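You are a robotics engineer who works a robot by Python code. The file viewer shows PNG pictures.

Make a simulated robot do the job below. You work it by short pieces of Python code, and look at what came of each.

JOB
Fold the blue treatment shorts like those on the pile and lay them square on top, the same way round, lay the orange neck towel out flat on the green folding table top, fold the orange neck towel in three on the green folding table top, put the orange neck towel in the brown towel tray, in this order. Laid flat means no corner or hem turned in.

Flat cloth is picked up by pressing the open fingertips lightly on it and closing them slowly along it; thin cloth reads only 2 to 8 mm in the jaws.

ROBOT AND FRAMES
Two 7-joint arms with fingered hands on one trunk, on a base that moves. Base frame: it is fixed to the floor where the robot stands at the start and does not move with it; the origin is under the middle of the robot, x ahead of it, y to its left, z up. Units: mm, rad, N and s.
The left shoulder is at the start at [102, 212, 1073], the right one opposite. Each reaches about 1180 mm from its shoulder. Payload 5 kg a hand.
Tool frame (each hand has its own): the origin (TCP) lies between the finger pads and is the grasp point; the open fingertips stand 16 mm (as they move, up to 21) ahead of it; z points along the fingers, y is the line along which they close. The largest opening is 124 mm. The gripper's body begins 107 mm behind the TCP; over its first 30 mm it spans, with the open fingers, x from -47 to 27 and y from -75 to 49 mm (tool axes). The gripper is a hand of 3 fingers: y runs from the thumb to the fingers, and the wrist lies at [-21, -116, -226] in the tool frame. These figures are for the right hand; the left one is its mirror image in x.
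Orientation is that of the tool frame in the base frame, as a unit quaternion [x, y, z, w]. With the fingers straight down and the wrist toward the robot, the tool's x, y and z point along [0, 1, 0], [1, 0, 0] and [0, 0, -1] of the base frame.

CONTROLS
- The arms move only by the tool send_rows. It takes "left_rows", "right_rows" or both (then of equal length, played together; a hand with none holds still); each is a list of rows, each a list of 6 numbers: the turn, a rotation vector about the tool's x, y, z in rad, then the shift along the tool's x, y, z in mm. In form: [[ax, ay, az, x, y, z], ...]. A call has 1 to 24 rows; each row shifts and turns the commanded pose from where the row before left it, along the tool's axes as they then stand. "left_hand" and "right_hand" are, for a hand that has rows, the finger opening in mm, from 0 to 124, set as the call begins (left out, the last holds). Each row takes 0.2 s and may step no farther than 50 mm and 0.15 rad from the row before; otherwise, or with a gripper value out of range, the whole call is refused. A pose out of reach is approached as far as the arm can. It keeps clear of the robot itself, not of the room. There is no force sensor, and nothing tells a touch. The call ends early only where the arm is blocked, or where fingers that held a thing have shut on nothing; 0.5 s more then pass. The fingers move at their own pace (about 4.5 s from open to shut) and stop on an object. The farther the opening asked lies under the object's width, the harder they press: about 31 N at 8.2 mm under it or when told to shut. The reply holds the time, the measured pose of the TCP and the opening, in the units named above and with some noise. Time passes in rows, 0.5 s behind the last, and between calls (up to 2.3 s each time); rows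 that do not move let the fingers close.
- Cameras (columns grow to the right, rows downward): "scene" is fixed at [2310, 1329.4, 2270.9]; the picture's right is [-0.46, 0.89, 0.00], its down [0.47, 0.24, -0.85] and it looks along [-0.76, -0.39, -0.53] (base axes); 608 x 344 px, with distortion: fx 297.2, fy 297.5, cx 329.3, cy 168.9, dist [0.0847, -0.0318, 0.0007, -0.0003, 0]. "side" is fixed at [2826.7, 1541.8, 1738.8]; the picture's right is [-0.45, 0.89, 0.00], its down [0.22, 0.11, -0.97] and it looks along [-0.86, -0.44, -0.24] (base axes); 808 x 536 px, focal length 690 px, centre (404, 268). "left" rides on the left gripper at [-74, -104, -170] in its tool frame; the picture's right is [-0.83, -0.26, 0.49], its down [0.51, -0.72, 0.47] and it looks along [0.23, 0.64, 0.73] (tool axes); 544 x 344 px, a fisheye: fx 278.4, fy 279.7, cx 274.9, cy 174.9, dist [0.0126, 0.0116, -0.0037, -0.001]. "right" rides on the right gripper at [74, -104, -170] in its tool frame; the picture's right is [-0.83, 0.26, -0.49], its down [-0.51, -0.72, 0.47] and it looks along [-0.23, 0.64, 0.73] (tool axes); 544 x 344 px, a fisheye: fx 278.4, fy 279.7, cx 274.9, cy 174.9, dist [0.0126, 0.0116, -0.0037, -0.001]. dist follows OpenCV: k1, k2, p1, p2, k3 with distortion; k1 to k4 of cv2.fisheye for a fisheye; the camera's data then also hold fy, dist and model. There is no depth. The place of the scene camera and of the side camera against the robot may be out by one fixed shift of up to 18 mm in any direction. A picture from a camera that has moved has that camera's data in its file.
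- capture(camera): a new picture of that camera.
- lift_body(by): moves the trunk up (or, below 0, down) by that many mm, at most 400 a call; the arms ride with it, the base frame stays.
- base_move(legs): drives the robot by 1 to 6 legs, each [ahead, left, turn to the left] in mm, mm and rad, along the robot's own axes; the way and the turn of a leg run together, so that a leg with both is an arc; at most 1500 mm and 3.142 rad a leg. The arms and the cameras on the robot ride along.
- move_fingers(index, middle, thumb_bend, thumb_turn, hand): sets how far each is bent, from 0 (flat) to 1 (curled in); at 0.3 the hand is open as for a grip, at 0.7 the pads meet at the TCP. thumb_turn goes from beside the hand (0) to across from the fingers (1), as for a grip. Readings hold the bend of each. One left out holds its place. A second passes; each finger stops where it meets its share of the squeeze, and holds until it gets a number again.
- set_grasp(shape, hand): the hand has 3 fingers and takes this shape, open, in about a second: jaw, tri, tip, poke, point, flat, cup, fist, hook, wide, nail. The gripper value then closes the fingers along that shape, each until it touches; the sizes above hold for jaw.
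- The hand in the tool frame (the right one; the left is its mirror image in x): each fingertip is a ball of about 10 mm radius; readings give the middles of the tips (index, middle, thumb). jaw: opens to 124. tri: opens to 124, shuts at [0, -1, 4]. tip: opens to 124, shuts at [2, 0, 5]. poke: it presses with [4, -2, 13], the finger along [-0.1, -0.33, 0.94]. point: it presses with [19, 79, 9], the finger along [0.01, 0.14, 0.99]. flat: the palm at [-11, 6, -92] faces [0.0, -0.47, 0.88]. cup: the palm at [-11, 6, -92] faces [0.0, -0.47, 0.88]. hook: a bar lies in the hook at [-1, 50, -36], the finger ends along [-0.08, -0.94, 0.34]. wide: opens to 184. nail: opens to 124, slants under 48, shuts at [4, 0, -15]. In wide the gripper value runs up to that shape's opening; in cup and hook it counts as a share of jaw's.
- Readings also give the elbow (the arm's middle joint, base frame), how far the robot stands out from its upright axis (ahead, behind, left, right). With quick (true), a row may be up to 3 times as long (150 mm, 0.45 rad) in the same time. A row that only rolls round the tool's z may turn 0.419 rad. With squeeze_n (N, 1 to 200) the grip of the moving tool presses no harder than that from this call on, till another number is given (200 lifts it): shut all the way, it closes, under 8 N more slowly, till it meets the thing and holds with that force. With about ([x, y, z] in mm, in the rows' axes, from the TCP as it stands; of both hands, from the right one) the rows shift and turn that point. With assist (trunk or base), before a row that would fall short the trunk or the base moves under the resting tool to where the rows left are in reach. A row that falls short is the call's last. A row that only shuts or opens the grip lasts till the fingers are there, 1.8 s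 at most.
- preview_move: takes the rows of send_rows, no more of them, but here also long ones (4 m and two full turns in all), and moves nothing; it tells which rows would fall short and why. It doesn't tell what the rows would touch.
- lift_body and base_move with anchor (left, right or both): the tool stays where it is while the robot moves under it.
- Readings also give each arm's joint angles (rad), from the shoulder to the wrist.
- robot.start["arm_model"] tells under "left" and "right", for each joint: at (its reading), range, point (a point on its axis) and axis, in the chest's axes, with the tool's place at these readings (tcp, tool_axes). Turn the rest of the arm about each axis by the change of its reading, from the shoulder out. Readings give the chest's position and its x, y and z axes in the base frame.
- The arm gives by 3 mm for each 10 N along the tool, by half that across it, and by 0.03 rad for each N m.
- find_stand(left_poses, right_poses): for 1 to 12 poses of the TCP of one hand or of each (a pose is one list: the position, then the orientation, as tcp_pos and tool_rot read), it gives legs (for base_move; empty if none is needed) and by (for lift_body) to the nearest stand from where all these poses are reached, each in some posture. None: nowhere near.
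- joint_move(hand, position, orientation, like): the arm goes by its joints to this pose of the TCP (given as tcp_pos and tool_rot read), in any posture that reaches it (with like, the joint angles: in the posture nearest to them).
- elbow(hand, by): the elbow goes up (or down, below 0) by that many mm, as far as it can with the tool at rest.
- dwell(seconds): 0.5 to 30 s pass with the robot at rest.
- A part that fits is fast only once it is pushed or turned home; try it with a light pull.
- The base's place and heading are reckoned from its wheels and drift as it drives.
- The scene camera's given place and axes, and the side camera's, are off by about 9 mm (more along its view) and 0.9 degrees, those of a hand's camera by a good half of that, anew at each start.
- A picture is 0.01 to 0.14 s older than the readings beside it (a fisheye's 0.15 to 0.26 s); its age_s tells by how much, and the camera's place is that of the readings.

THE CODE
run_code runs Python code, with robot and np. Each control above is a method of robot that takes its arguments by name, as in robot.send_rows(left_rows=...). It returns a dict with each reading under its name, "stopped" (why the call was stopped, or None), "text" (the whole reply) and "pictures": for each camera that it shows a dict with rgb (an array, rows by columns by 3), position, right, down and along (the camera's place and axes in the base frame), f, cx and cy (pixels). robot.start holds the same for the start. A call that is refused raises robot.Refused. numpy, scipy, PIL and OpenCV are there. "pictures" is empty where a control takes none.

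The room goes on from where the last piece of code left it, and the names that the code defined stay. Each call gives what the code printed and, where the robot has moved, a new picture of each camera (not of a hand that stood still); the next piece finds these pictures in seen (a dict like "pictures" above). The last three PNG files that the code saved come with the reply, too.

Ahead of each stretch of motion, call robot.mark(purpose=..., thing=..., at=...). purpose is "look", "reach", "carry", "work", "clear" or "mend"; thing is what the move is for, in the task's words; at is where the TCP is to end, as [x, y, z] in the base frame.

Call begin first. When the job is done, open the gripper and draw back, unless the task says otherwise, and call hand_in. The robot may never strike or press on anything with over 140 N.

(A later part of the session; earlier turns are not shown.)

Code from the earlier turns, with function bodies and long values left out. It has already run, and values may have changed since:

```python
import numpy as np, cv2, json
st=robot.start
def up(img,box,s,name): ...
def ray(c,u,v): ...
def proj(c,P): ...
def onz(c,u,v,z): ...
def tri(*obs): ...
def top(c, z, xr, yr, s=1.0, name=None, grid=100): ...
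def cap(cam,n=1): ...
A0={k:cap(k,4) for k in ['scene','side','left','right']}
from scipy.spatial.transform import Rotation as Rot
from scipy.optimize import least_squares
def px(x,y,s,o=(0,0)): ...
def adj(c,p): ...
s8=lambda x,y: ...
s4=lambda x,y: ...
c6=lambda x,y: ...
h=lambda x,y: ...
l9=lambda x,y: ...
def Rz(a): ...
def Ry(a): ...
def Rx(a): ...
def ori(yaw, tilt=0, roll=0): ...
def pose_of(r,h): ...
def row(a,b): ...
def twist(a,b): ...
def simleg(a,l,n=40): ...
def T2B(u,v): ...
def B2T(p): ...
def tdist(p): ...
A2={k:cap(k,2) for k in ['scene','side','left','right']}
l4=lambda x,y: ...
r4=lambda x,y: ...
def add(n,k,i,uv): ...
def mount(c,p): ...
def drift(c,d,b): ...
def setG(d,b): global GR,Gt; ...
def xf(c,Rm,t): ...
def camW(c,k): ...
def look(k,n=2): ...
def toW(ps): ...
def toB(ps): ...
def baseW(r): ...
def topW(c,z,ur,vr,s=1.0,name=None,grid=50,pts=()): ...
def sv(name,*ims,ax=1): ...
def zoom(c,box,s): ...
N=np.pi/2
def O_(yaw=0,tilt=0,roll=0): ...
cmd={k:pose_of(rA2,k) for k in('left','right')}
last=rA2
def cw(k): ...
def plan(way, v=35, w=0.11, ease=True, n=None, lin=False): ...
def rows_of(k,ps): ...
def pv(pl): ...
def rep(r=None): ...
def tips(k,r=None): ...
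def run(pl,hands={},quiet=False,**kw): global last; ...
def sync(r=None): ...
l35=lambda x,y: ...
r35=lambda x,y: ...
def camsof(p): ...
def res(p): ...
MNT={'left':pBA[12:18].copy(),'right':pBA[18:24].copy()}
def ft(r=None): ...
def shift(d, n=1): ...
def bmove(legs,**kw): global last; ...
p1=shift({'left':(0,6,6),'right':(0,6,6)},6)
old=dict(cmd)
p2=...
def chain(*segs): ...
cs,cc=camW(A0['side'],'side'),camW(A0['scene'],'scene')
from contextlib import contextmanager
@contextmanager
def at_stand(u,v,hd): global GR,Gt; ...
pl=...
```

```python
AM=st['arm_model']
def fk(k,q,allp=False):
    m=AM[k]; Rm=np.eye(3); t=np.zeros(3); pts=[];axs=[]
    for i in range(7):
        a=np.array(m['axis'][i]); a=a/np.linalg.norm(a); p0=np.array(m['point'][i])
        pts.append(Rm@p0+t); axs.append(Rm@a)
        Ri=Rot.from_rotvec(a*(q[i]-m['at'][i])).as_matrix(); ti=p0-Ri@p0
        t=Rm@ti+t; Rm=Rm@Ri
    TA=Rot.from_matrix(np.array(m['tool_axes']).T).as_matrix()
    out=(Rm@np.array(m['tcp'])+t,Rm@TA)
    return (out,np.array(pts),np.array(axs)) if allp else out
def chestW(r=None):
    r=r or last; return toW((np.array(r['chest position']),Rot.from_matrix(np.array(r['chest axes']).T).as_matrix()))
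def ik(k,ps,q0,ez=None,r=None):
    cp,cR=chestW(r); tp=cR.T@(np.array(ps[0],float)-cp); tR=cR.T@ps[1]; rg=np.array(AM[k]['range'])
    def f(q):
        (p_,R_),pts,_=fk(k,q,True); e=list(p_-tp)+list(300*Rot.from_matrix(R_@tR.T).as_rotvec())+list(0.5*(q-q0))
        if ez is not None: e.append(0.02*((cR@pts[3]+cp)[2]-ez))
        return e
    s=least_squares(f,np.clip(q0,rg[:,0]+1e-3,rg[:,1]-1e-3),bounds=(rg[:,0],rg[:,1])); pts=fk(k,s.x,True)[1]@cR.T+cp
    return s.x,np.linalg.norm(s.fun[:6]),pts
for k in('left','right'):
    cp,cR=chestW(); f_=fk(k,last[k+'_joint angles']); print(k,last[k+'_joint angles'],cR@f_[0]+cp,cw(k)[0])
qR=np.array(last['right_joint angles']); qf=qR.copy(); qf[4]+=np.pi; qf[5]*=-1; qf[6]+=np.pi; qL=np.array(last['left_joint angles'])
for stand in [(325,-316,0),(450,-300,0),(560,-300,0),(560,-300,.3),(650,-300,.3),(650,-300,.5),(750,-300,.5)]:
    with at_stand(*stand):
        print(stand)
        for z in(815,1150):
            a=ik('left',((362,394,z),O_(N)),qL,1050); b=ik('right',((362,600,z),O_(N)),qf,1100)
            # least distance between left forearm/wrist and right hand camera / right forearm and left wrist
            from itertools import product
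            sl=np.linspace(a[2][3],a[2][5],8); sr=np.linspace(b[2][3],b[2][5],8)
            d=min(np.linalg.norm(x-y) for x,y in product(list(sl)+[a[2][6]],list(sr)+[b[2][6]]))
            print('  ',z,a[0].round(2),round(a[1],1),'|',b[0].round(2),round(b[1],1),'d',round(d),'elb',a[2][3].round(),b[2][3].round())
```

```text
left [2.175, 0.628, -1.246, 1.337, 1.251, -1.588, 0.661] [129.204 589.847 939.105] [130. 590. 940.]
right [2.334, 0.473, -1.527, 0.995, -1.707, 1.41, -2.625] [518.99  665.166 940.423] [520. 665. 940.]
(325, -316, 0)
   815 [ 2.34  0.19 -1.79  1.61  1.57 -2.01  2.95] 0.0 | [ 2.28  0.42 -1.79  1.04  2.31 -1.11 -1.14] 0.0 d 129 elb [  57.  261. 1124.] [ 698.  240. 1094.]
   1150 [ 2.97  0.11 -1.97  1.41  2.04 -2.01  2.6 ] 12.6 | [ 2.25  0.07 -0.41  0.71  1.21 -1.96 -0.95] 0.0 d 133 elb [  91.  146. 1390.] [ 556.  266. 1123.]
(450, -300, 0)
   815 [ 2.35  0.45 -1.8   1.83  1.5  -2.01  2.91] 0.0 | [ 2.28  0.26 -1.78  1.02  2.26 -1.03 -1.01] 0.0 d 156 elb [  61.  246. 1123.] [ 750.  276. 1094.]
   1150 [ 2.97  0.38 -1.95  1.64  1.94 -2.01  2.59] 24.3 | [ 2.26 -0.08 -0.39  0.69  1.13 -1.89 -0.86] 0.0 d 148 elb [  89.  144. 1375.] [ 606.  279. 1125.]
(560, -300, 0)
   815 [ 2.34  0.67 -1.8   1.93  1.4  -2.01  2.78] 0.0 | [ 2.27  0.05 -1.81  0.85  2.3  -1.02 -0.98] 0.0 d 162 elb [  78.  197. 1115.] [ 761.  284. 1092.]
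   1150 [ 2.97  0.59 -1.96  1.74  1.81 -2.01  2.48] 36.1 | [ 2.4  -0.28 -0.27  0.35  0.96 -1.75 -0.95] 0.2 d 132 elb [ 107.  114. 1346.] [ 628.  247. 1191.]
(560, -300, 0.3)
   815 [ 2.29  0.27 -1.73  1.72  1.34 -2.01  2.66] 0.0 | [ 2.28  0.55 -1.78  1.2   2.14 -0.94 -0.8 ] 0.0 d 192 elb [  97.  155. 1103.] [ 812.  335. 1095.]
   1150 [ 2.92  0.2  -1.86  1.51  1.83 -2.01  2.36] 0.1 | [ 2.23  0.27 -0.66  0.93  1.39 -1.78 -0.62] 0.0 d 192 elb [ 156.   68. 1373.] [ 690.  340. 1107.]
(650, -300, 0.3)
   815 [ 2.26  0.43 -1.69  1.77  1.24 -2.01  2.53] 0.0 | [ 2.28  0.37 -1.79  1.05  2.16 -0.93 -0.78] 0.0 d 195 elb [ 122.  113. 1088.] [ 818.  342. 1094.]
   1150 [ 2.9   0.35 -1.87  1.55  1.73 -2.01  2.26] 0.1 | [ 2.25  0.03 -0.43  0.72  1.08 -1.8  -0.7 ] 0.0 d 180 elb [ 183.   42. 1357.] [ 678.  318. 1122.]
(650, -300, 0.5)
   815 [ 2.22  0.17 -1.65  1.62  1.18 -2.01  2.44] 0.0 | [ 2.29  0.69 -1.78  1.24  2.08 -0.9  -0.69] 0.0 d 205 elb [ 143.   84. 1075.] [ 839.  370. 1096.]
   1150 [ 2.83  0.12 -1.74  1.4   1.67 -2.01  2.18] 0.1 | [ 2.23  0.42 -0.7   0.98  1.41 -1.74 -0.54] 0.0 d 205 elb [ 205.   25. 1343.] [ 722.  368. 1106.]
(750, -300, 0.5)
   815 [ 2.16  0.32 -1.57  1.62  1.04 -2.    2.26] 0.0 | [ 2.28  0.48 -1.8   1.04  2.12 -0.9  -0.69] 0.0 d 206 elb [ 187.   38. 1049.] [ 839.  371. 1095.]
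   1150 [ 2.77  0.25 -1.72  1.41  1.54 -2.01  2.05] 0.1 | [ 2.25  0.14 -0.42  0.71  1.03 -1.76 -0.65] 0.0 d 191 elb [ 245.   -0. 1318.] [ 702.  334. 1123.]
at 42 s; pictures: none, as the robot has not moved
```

```python
from itertools import product
def chk(PL,PR,qa=None,qb=None,ez=(1080,1100)):
    qa=qL if qa is None else qa; qb=qf if qb is None else qb
    for pl_,pr_ in zip(PL,PR):
        a=ik('left',pl_,qa,ez[0]); b=ik('right',pr_,qb,ez[1]); qa,qb=a[0],b[0]
        sl=np.linspace(a[2][3],a[2][5],8); sr=np.linspace(b[2][3],b[2][5],8)
        d=min(np.linalg.norm(x-y) for x,y in product(list(sl)+[a[2][6]],list(sr)+[b[2][6]]))
        cL=np.array(pl_[0])+pl_[1]@[-74,-104,-170]; cR=np.array(pr_[0])+pr_[1]@[74,-104,-170]
        print('  ',np.round(pl_[0]),a[0].round(2),round(a[1],1),'|',b[0].round(2),round(b[1],1),'d',round(d),'cam',round(np.linalg.norm(cL-cR)),'elb z',a[2][3][2].round(),b[2][3][2].round())
    return qa,qb
def pair(c,ang,sep,z,tilt=0,toe=(.25,.1),roll=(0,0)):
    d=np.array([np.cos(ang),np.sin(ang)])*sep/2
    return ((c[0]-d[0],c[1]-d[1],z),O_(ang,tilt)@Rz(toe[0])),((c[0]+d[0],c[1]+d[1],z),O_(ang,tilt)@Rz(-toe[1]))
for stand in [(600,-240,.4),(640,-240,.5),(700,-240,.5),(700,-240,.65)]:
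    with at_stand(*stand):
        print(stand); S_=[pair((362,497),N,206,815),pair((362,497),N,206,1000),pair((400,480),N-.3,206,1130),pair((450,470),stand[2],206,1140)]
        chk(*zip(*S_))
for stand in [(1000,-240,0),(1000,-300,0)]:
    with at_stand(*stand):
        print(stand); S_=[pair((1000,690),0,206,1130),pair((1000,690),0,206,1070),pair((1000,430),0,206,850,.5)]
        chk(*zip(*S_))
```

```text
(600, -240, 0.4)
   [362. 394. 815.] [ 2.23  0.33 -1.66  1.93  1.16 -2.    2.45] 0.0 | [ 2.29  0.69 -1.77  1.41  2.07 -0.91 -0.72] 0.0 d 252 cam 97 elb z 1079.0 1096.0
   [ 362.  394. 1000.] [ 2.58  0.33 -1.63  1.88  1.48 -2.01  2.36] 0.1 | [ 2.27  0.65 -1.32  1.35  1.89 -1.3  -0.56] 0.0 d 253 cam 97 elb z 1236.0 1103.0
   [ 370.  382. 1130.] [ 2.69  0.37 -1.48  1.86  1.49 -2.01  1.99] 0.1 | [ 2.24  0.71 -0.97  1.48  1.65 -1.55 -0.16] 0.0 d 277 cam 97 elb z 1286.0 1102.0
   [ 355.  430. 1140.] [ 2.19  0.35 -0.86  1.84  1.09 -1.95  0.94] 0.0 | [ 2.23  0.93 -0.91  1.95  1.32 -1.78  0.79] 0.0 d 277 cam 97 elb z 1084.0 1100.0
(640, -240, 0.5)
   [362. 394. 815.] [ 2.23  0.28 -1.66  1.88  1.12 -1.96  2.35] 0.0 | [ 2.3   0.76 -1.77  1.43  2.04 -0.89 -0.67] 0.0 d 257 cam 97 elb z 1079.0 1096.0
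   [ 362.  394. 1000.] [ 2.53  0.28 -1.59  1.83  1.4  -2.01  2.26] 0.1 | [ 2.27  0.73 -1.33  1.37  1.87 -1.29 -0.52] 0.0 d 258 cam 97 elb z 1218.0 1103.0
   [ 370.  382. 1130.] [ 2.63  0.32 -1.41  1.81  1.41 -2.01  1.88] 0.1 | [ 2.24  0.78 -0.98  1.51  1.63 -1.54 -0.12] 0.0 d 277 cam 97 elb z 1265.0 1102.0
   [ 360.  421. 1140.] [ 2.19  0.28 -0.87  1.8   1.05 -1.97  0.95] 0.0 | [ 2.24  0.99 -0.91  1.93  1.34 -1.75  0.73] 0.0 d 277 cam 97 elb z 1083.0 1100.0
(700, -240, 0.5)
   [362. 394. 815.] [ 2.23  0.38 -1.66  1.89  1.08 -1.92  2.26] 0.0 | [ 2.29  0.64 -1.77  1.33  2.04 -0.89 -0.65] 0.0 d 260 cam 97 elb z 1079.0 1096.0
   [ 362.  394. 1000.] [ 2.49  0.38 -1.56  1.84  1.33 -2.01  2.16] 0.1 | [ 2.27  0.61 -1.32  1.27  1.83 -1.29 -0.51] 0.0 d 260 cam 97 elb z 1199.0 1103.0
   [ 370.  382. 1130.] [ 2.58  0.42 -1.39  1.82  1.34 -2.01  1.78] 0.1 | [ 2.24  0.66 -0.97  1.43  1.56 -1.54 -0.09] 0.0 d 277 cam 97 elb z 1242.0 1102.0
   [ 360.  421. 1140.] [ 2.19  0.37 -0.87  1.78  1.08 -1.91  0.87] 0.0 | [ 2.23  0.87 -0.92  1.88  1.27 -1.77  0.77] 0.0 d 277 cam 97 elb z 1083.0 1100.0
(700, -240, 0.65)
   [362. 394. 815.] [ 2.23  0.19 -1.66  1.79  1.06 -1.89  2.2 ] 0.0 | [ 2.31  0.87 -1.79  1.44  2.   -0.87 -0.61] 0.0 d 264 cam 97 elb z 1079.0 1096.0
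   [ 362.  394. 1000.] [ 2.45  0.19 -1.5   1.74  1.27 -2.01  2.09] 0.1 | [ 2.28  0.84 -1.34  1.38  1.85 -1.27 -0.47] 0.0 d 264 cam 97 elb z 1186.0 1103.0
   [ 370.  382. 1130.] [ 2.53  0.23 -1.31  1.73  1.27 -2.01  1.72] 0.1 | [ 2.25  0.89 -0.98  1.53  1.61 -1.54 -0.06] 0.0 d 277 cam 97 elb z 1229.0 1102.0
   [ 368.  408. 1140.] [ 2.19  0.16 -0.87  1.73  0.97 -1.98  0.96] 0.0 | [ 2.24  1.09 -0.93  1.89  1.38 -1.69  0.62] 0.0 d 277 cam 97 elb z 1083.0 1100.0
(1000, -240, 0)
   [ 897.  690. 1130.] [ 2.18  0.4  -0.83  1.3   0.99 -1.68  0.41] 0.0 | [ 2.24  0.44 -0.95  1.33  0.99 -1.68  0.59] 0.0 d 277 cam 97 elb z 1083.0 1103.0
   [ 897.  690. 1070.] [ 2.19  0.49 -1.02  1.38  1.09 -1.54  0.5 ] 0.0 | [ 2.24  0.52 -1.11  1.4   1.07 -1.55  0.68] 0.0 d 277 cam 97 elb z 1079.0 1099.0
   [897. 430. 850.] [ 2.26  0.95 -1.84  2.46  0.24 -1.3   1.5 ] 0.0 | [ 2.33  0.9  -1.93  2.47  0.24 -1.42  1.7 ] 0.0 d 277 cam 97 elb z 1076.0 1097.0
(1000, -300, 0)
   [ 897.  690. 1130.] [ 2.18  0.26 -0.7   1.05  0.83 -1.65  0.24] 0.0 | [ 2.23  0.32 -0.86  1.08  0.88 -1.63  0.44] 0.0 d 277 cam 97 elb z 1086.0 1105.0
   [ 897.  690. 1070.] [ 2.18  0.37 -0.94  1.14  1.01 -1.51  0.35] 0.0 | [ 2.23  0.41 -1.06  1.17  1.01 -1.5   0.55] 0.0 d 277 cam 97 elb z 1078.0 1099.0
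   [897. 430. 850.] [ 2.25  0.92 -1.81  2.32  0.28 -1.19  1.46] 0.0 | [ 2.32  0.88 -1.9   2.33  0.27 -1.31  1.65] 0.0 d 277 cam 97 elb z 1076.0 1096.0
at 42 s; pictures: none, as the robot has not moved
```

```python
robot.mark(purpose='reach',thing='blue treatment shorts',at=list(toB(((362,600,820),np.eye(3)))[0]))
def goto(u,v,hd,**kw):
    l=twist(baseW(last),[u,v,N+hd]); print('leg',np.round(l,3)); bmove([l],**kw); sync()
goto(680,-245,.55)
cl,cr=look('left'),look('right'); sv('a.png',topW(cl,803,(-50,650),(250,750),1.15),topW(cr,803,(-50,650),(250,750),1.15))
```

```text
leg [ -26.05  -366.025    0.561]
left W [ 27.6 423.3 939.4] err [-1.9 -2.  -0.6] rot [-0.003 -0.003 -0.002] grip 40.7 tips z [925.2 925.3 944.7] elbow z 1067.9
right W [318.  694.  939.7] err [-2.4 -1.7 -0.3] rot [ 0.001 -0.003  0.006] grip 39.6 tips z [926.1 926.  945.6] elbow z 1126.2
t 46.3 stopped None base [ 675.521 -239.865    2.119] chest z 1084.5
at 46 s; pictures: scene, right, left, side, a.png
```

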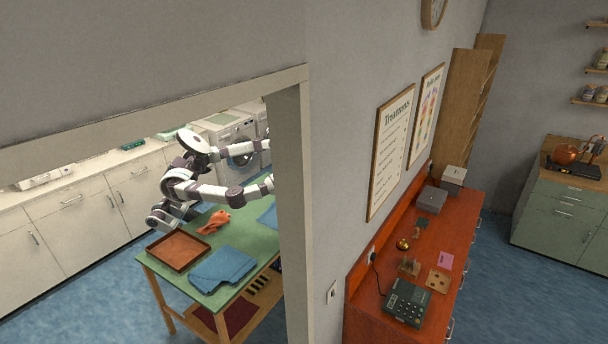

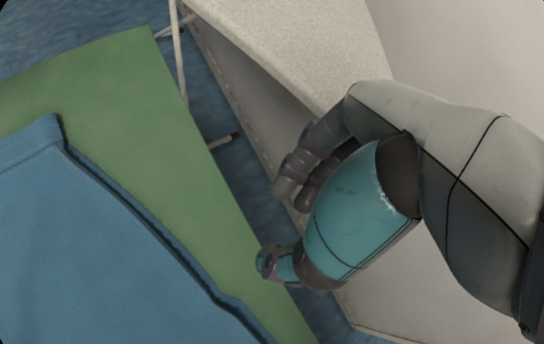

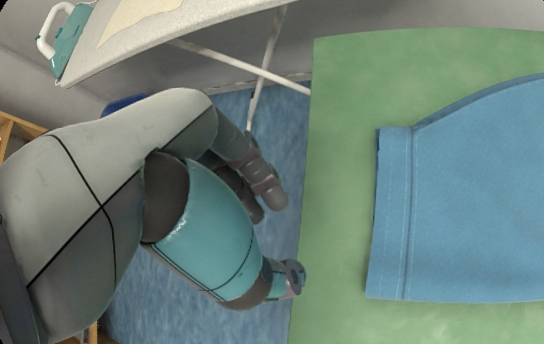

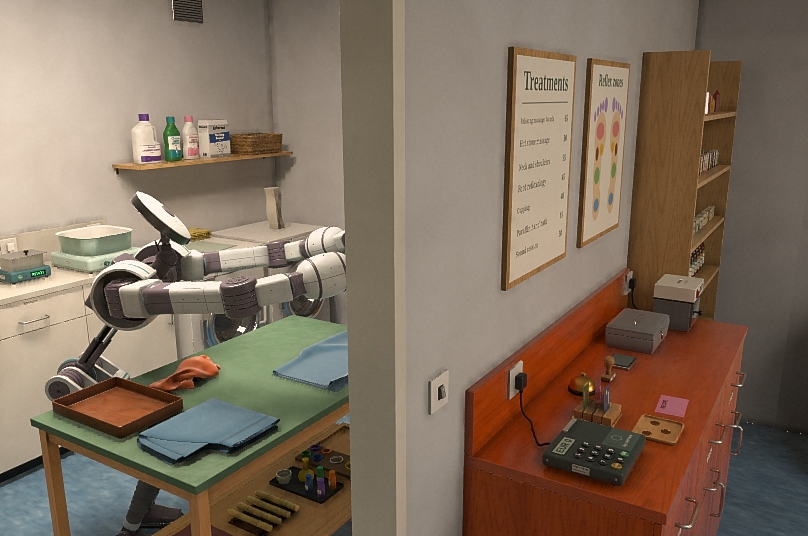

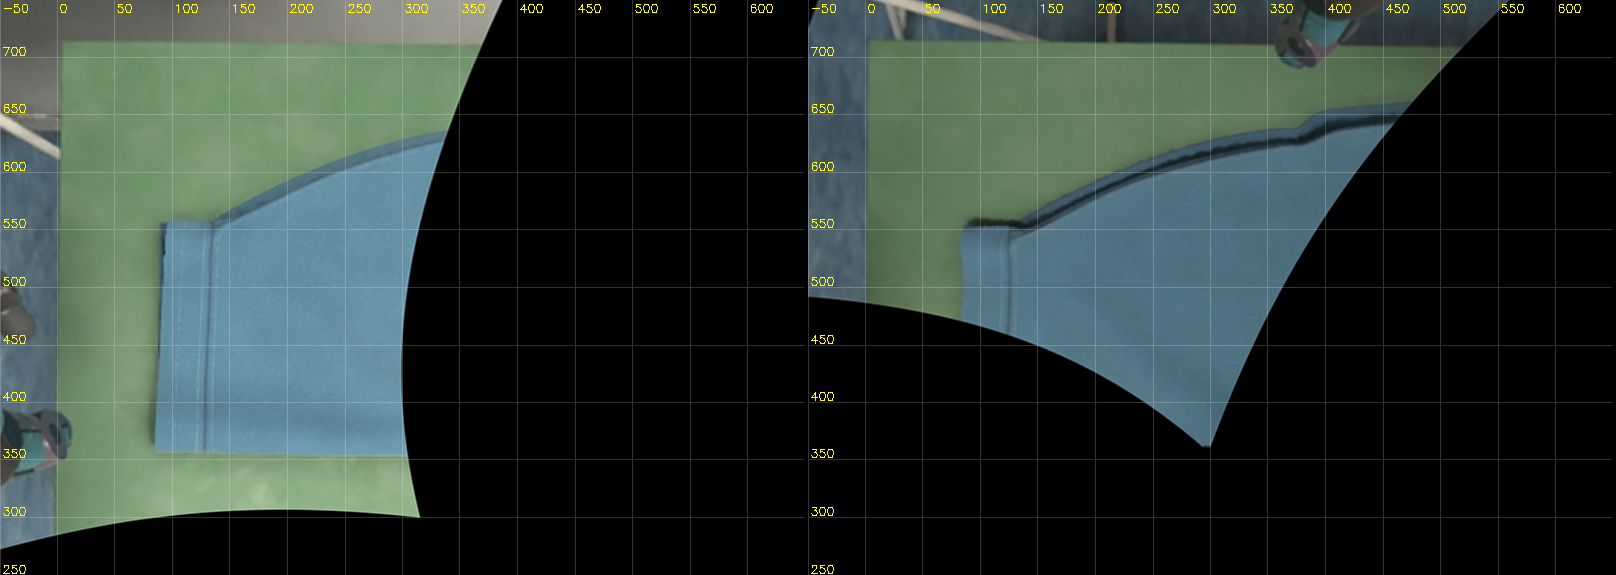

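```python
c2=camW(A2['left'],'left') if False else None
ims=[]
l2=xf(mount(A2['left'],MNT['left']),GR,Gt)
for z in (850,900):
    ims.append(np.hstack([topW(c,z,(-500,800),(500,1400),.4,grid=100) for c in (l2,cl,cr)]))
sv('a.png',*ims,ax=0)
PL,PR=pair((362,497),N,206,930)
qb,e,pts=ik('right',PR,qf,1100); print(qb,e)
q0=np.array(last['right_joint angles']); cp,cR=chestW()
for s in np.linspace(0,1,9): print((cR@fk('right',q0+(qb-q0)*s)[0]+cp).round())
```

```text
[ 2.276  0.767 -1.491  1.391  1.911 -1.132 -0.541] 0.0018042240088858449
[318. 694. 941.]
[210. 630. 994.]
[ 150.  609. 1106.]
[ 150.  657. 1213.]
[ 193.  749. 1249.]
[ 248.  826. 1193.]
[ 294.  831. 1078.]
[327. 745. 970.]
[362. 600. 930.]
at 46 s; pictures: a.png
```

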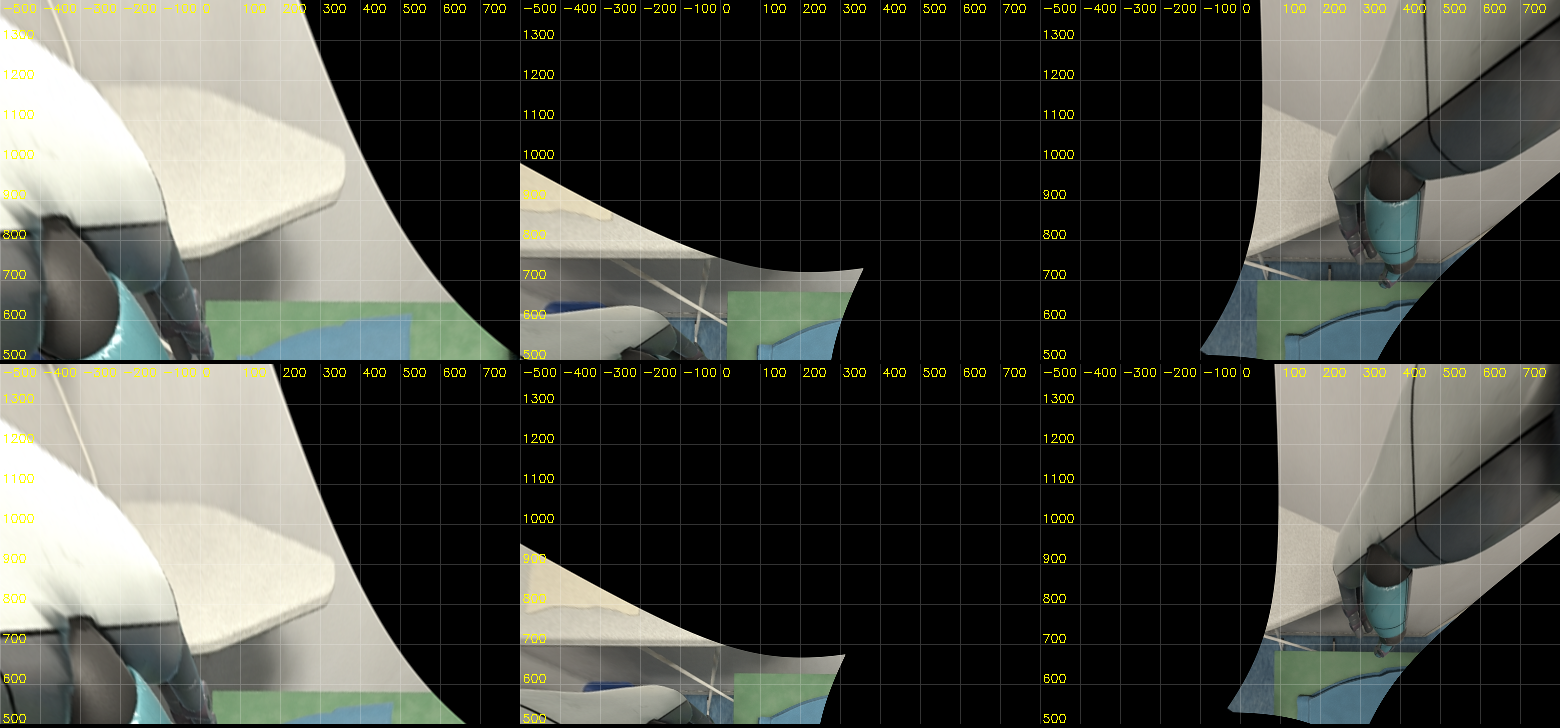

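```python
def jmove(k,ps,like):
    global last
    b=toB(ps); last=robot.joint_move(hand=k,position=[float(x) for x in b[0]],orientation=[float(x) for x in Rot.from_matrix(b[1]).as_quat()],like=[float(x) for x in like])
    cmd[k]=b; rep(); print(last[k+'_joint angles'])
try: jmove('right',PR,qb)
except robot.Refused as ex: print('refused',ex)
```

```text
left W [ 28.  423.7 939.3] err [ 0.5  0.4 -0.1] rot [-0.     0.     0.002] grip 40.7 tips z [925.1 925.2 944.6] elbow z 1067.9
right W [362.4 600.4 929.8] err [ 0.4  0.4 -0.2] rot [ 0.     0.    -0.002] grip 39.6 tips z [924.8 925.5 926.4] elbow z 1079.0
t 52.3 stopped None base [ 675.712 -239.748    2.119] chest z 1084.5
[2.217, 0.761, -1.395, 1.391, 1.85, -1.176, -0.524]
at 52 s; pictures: scene, right, side
```

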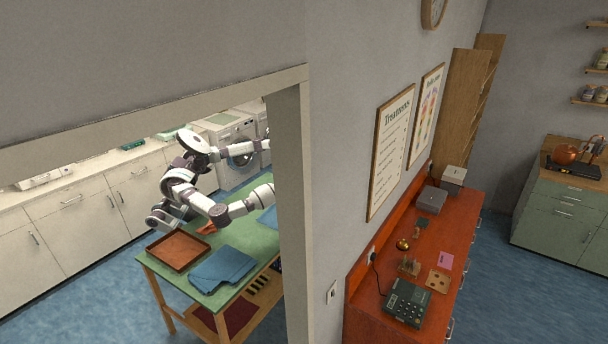

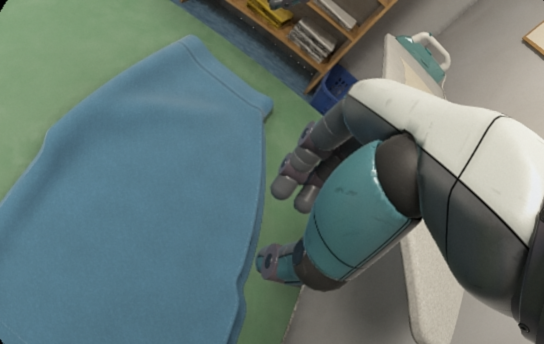

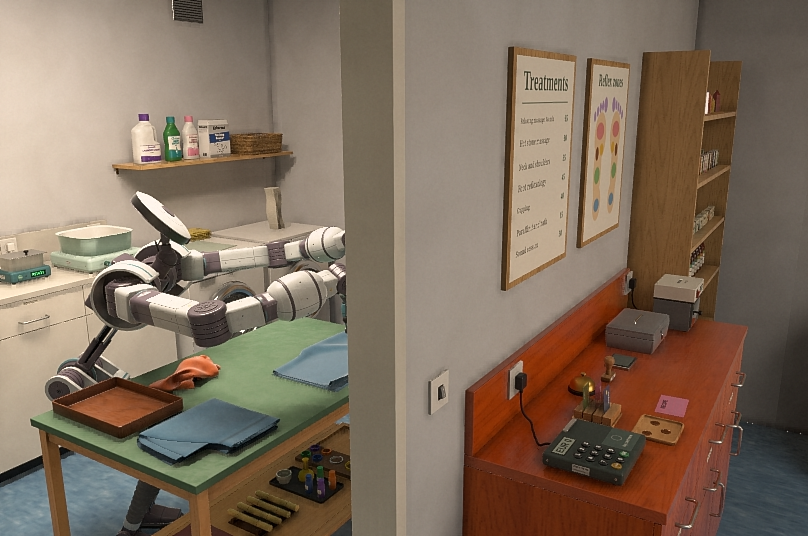

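```python
cr=look('right')
def tipsat(ps,op,k):
    s=1 if k=='right' else -1
    return [np.array(ps[0])+ps[1]@np.array(x) for x in ([9*s,op/2+10,5],[-16*s,op/2+10,5],[0,-op/2-10,4])]
PL,PR=pair((364,497),N,196,815,toe=(.2,.1))
topW(cr,808,(50,620),(300,720),2.4,'a.png',pts=tipsat(PL,70,'left')+tipsat(PR,70,'right'))
hl=((PL[0][0]-20,PL[0][1]-5,900),PL[1]); 
pl=plan({'left':[hl,((PL[0][0],PL[0][1],835),PL[1])],'right':[((PR[0][0],PR[0][1],900),PR[1]),((PR[0][0],PR[0][1],835),PR[1])]}); pv(pl)
```

```text
14 rows: every row is in reach
at 52 s; pictures: scene, side, a.png
```

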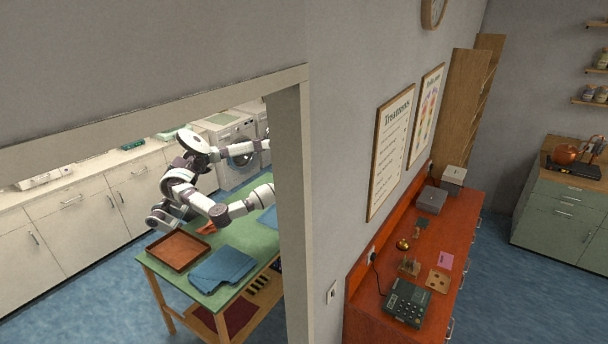

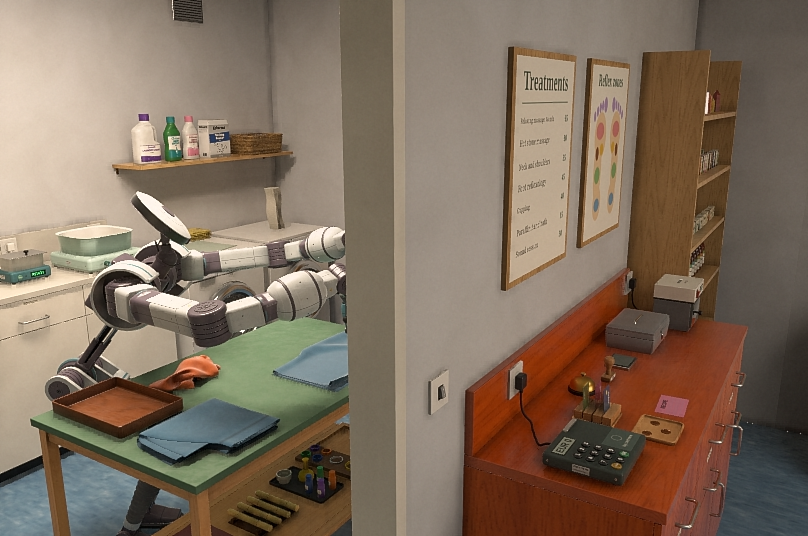

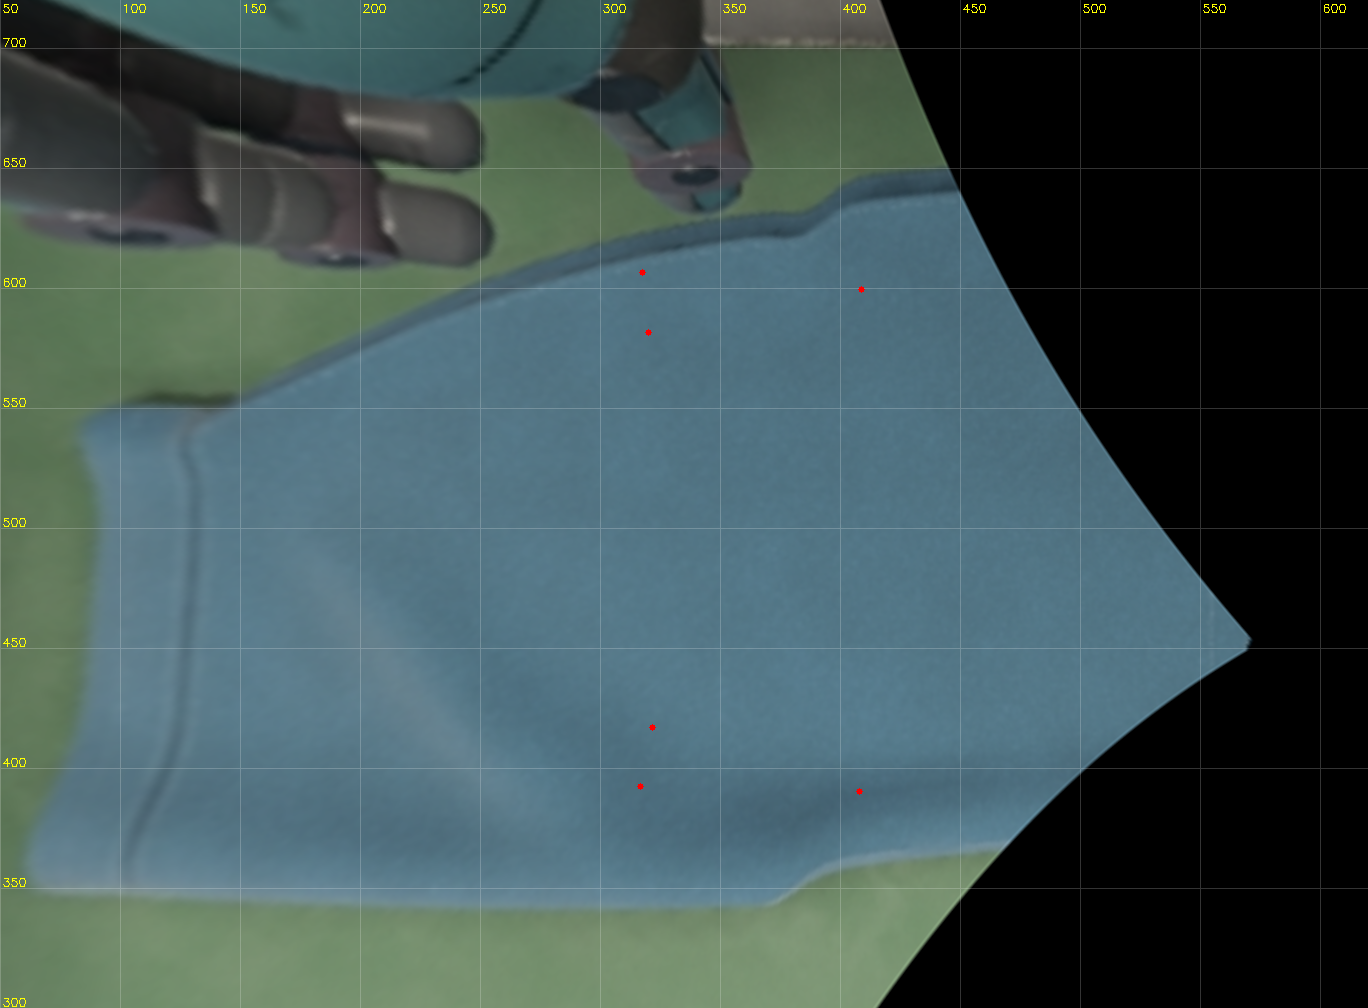

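```python
PL,PR=pair((368,493),N-.012,192,822,toe=(.2,.12))
hl=((PL[0][0]-15,PL[0][1]-4,890),PL[1])
pl=plan({'left':[hl,PL],'right':[((PR[0][0],PR[0][1],890),PR[1]),PR]},v=30)
def press(want,maxit=4):
    # lower each hand until it lags its aim by want[hand] mm
    for it in range(maxit):
        d={}
        for k,w_ in want.items():
            e=(toW(pose_of(last,k))[0]-cw(k)[0])[2]
            if e<w_-1.0: d[k]=(0,0,-min(4.0,w_-max(e,0)))
        if not d: break
        run(shift(d,2),quiet=True)
    rep(); ft()
if pv(pl):
    run(pl,{'left':70,'right':70}); ft()
    cl,cr=look('left'),look('right')
    sv('a.png',topW(cl,808,(200,520),(300,660),2.2,pts=tips('left')),topW(cr,808,(200,520),(300,660),2.2,pts=tips('right')))
```

```text
16 rows: every row is in reach
left W [367.4 397.4 821.8] err [ 0.6  0.4 -0.2] rot [0.    0.003 0.001] grip 67.7 tips z [817.2 816.9 819.2] elbow z 1179.1
right W [369.3 588.7 821.6] err [ 0.1 -0.3 -0.4] rot [ 0.     0.    -0.001] grip 67.7 tips z [815.8 817.  817.6] elbow z 1032.8
t 56.0 stopped None base [ 675.712 -239.748    2.119] chest z 1084.8
left [[-8.4, 43.9, 4.7], [16.2, 44.3, 5.0], [0.9, -45.9, 2.5]] [0.48, 0.48, 0.5, 1.0]
right [[8.5, 44.0, 5.8], [-14.8, 44.5, 4.6], [0.7, -46.1, 4.0]] [0.48, 0.48, 0.49, 1.0]
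at 56 s; pictures: scene, right, left, side, a.png
```

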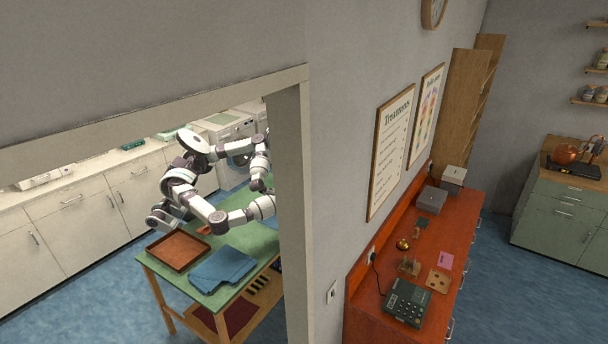

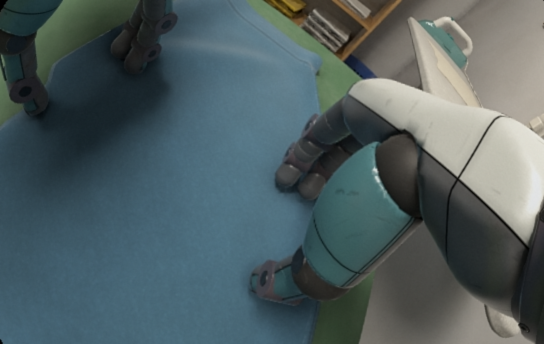

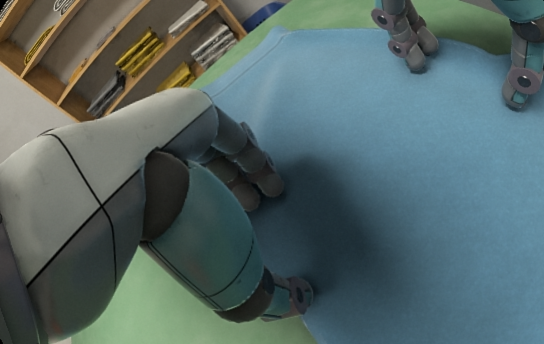

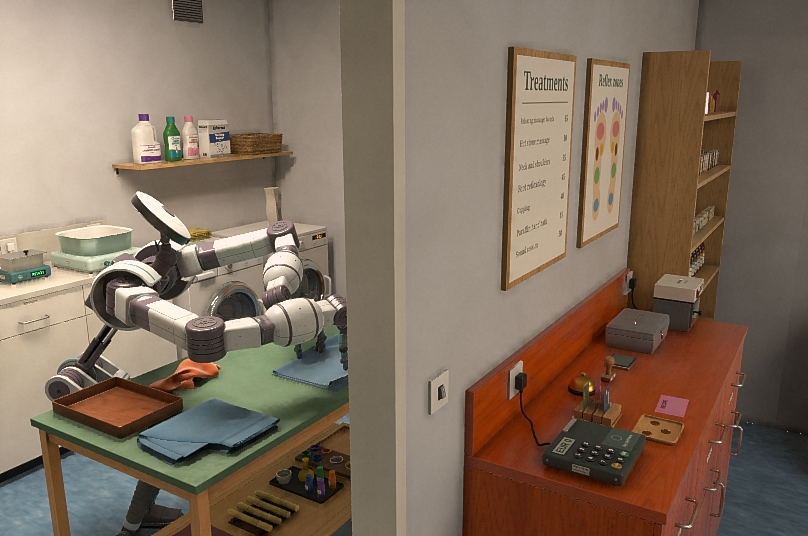

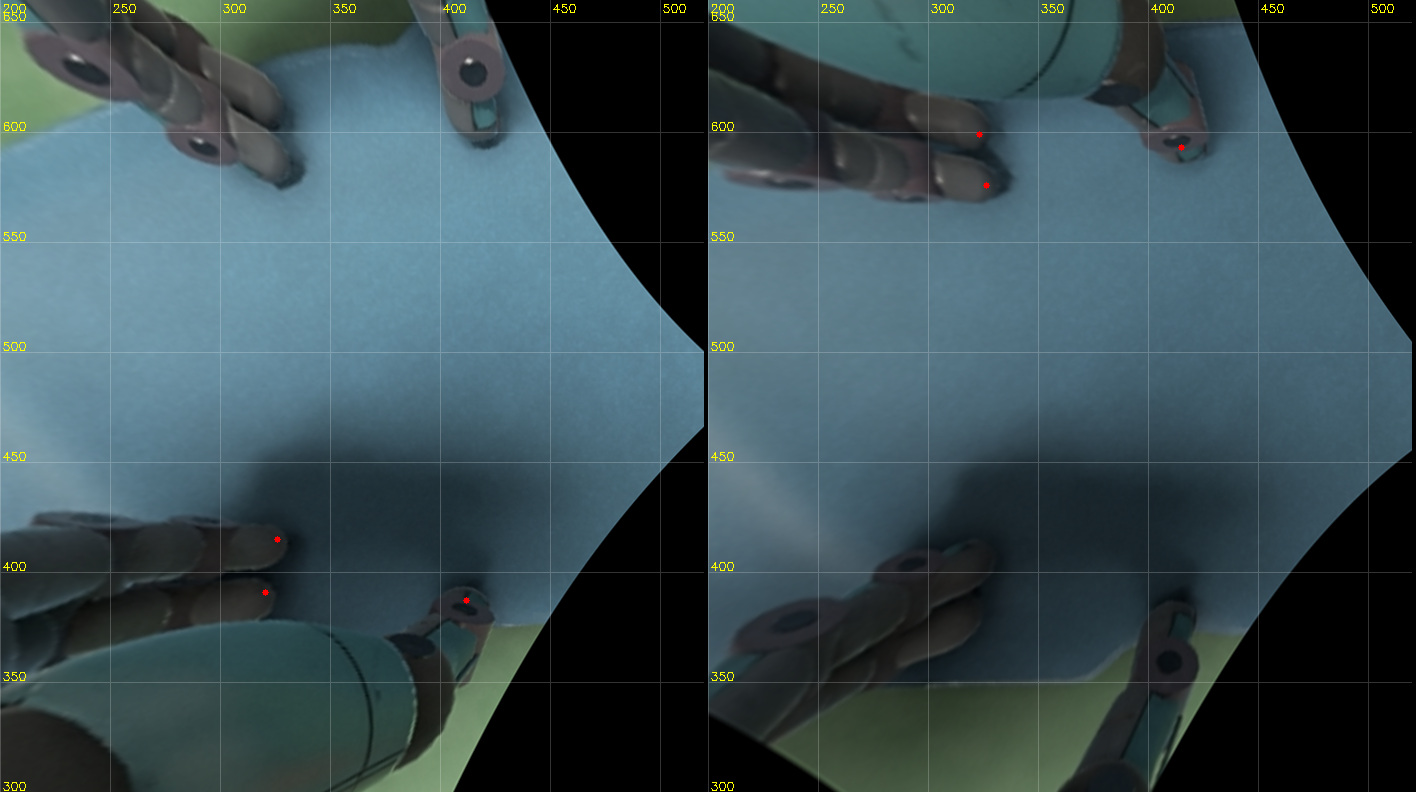

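```python
pl=shift({'left':(0,8,-5),'right':(0,6,-5)},2)
if pv(pl):
    run(pl); press({'left':4.5,'right':4.5})
    cl,cr=look('left'),look('right')
```

```text
2 rows: every row is in reach
left W [367.5 405.5 819.5] err [0.7 0.5 2.5] rot [-0.001  0.002  0.001] grip 68.5 tips z [814.8 815.  816.2] elbow z 1176.1
right W [369.5 594.6 817.8] err [ 0.3 -0.4  0.8] rot [ 0.001  0.002 -0.001] grip 67.7 tips z [812.  813.3 813.7] elbow z 1031.0
t 57.1 stopped None base [ 675.712 -239.748    2.119] chest z 1085.0
left W [367.4 405.2 819.4] err [0.6 0.2 4.4] rot [ 0.001  0.001 -0.002] grip 71.0 tips z [814.3 815.  814.6] elbow z 1175.2
right W [369.3 594.5 815.8] err [ 0.1 -0.5  4.3] rot [0.004 0.005 0.   ] grip 69.9 tips z [811.6 810.9 812.2] elbow z 1029.0
t 58.8 stopped None base [ 675.812 -239.739    2.119] chest z 1084.8
left [[-8.8, 44.5, 5.2], [14.9, 45.0, 4.5], [-0.3, -46.0, 4.7]] [0.47, 0.47, 0.47, 1.0]
right [[7.5, 44.6, 4.4], [-16.1, 45.1, 5.2], [0.3, -45.9, 3.4]] [0.47, 0.47, 0.48, 1.0]
at 59 s; pictures: scene, right, left, side
```

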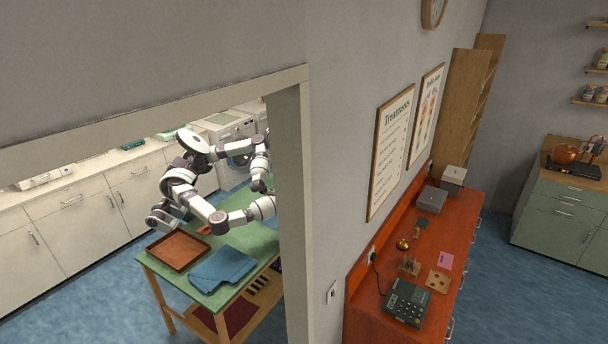

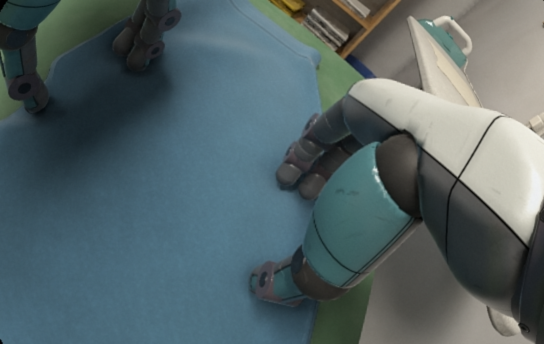

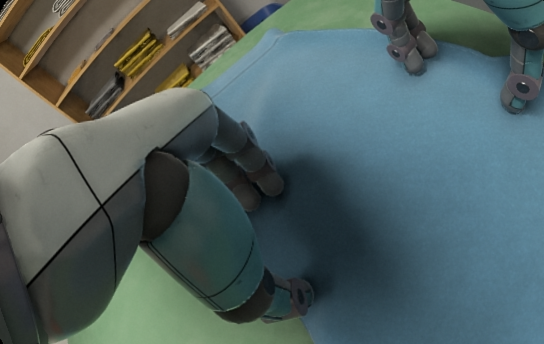

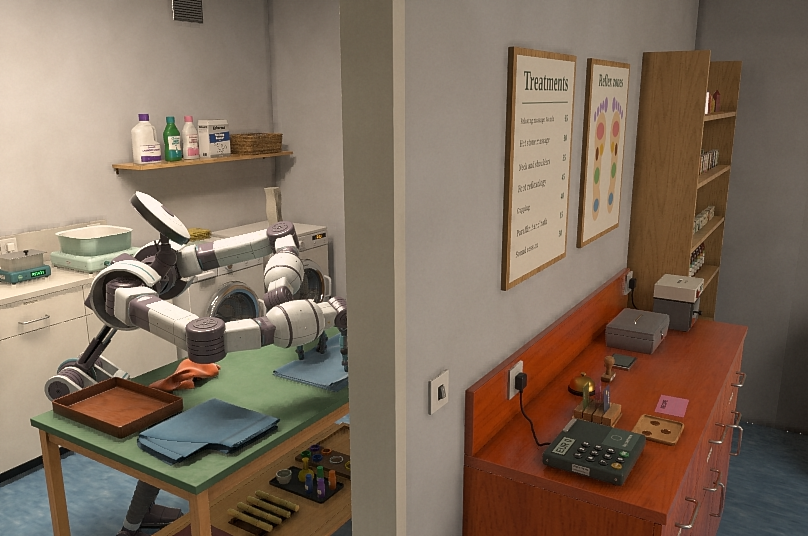

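```python
def hold(ks,n): return {k:[cw(k)]*n for k in ks}
s0=look('side',1)
run(hold(['left','right'],5),{'left':35,'right':35}); ft()
cl1,cr1=look('left'),look('right'); s1=look('side',1)
sv('a.png',zoom(cl1,(150,0,544,344),2),zoom(cr1,(0,0,394,344),2))
sv('b.png',zoom(s0,(260,330,350,400),8),zoom(s1,(260,330,350,400),8))
```

```text
left W [366.6 405.7 819.1] err [-0.3  0.7  4.1] rot [0.003 0.003 0.001] grip 17.4 tips z [814.9 814.2 816. ] elbow z 1175.2
right W [369.  594.4 815.2] err [-0.2 -0.6  3.7] rot [0.004 0.005 0.   ] grip 21.5 tips z [811.  811.4 812. ] elbow z 1029.0
t 61.1 stopped None base [ 675.712 -239.748    2.119] chest z 1084.7
left [[-7.3, 13.2, 4.3], [14.8, 17.3, 4.9], [-0.1, -19.6, 3.0]] [0.69, 0.66, 0.63, 1.0]
right [[8.0, 17.2, 4.2], [-15.7, 18.6, 3.9], [0.7, -19.7, 3.1]] [0.67, 0.64, 0.63, 1.0]
at 61 s; pictures: scene, right, left, side, a.png, b.png
```

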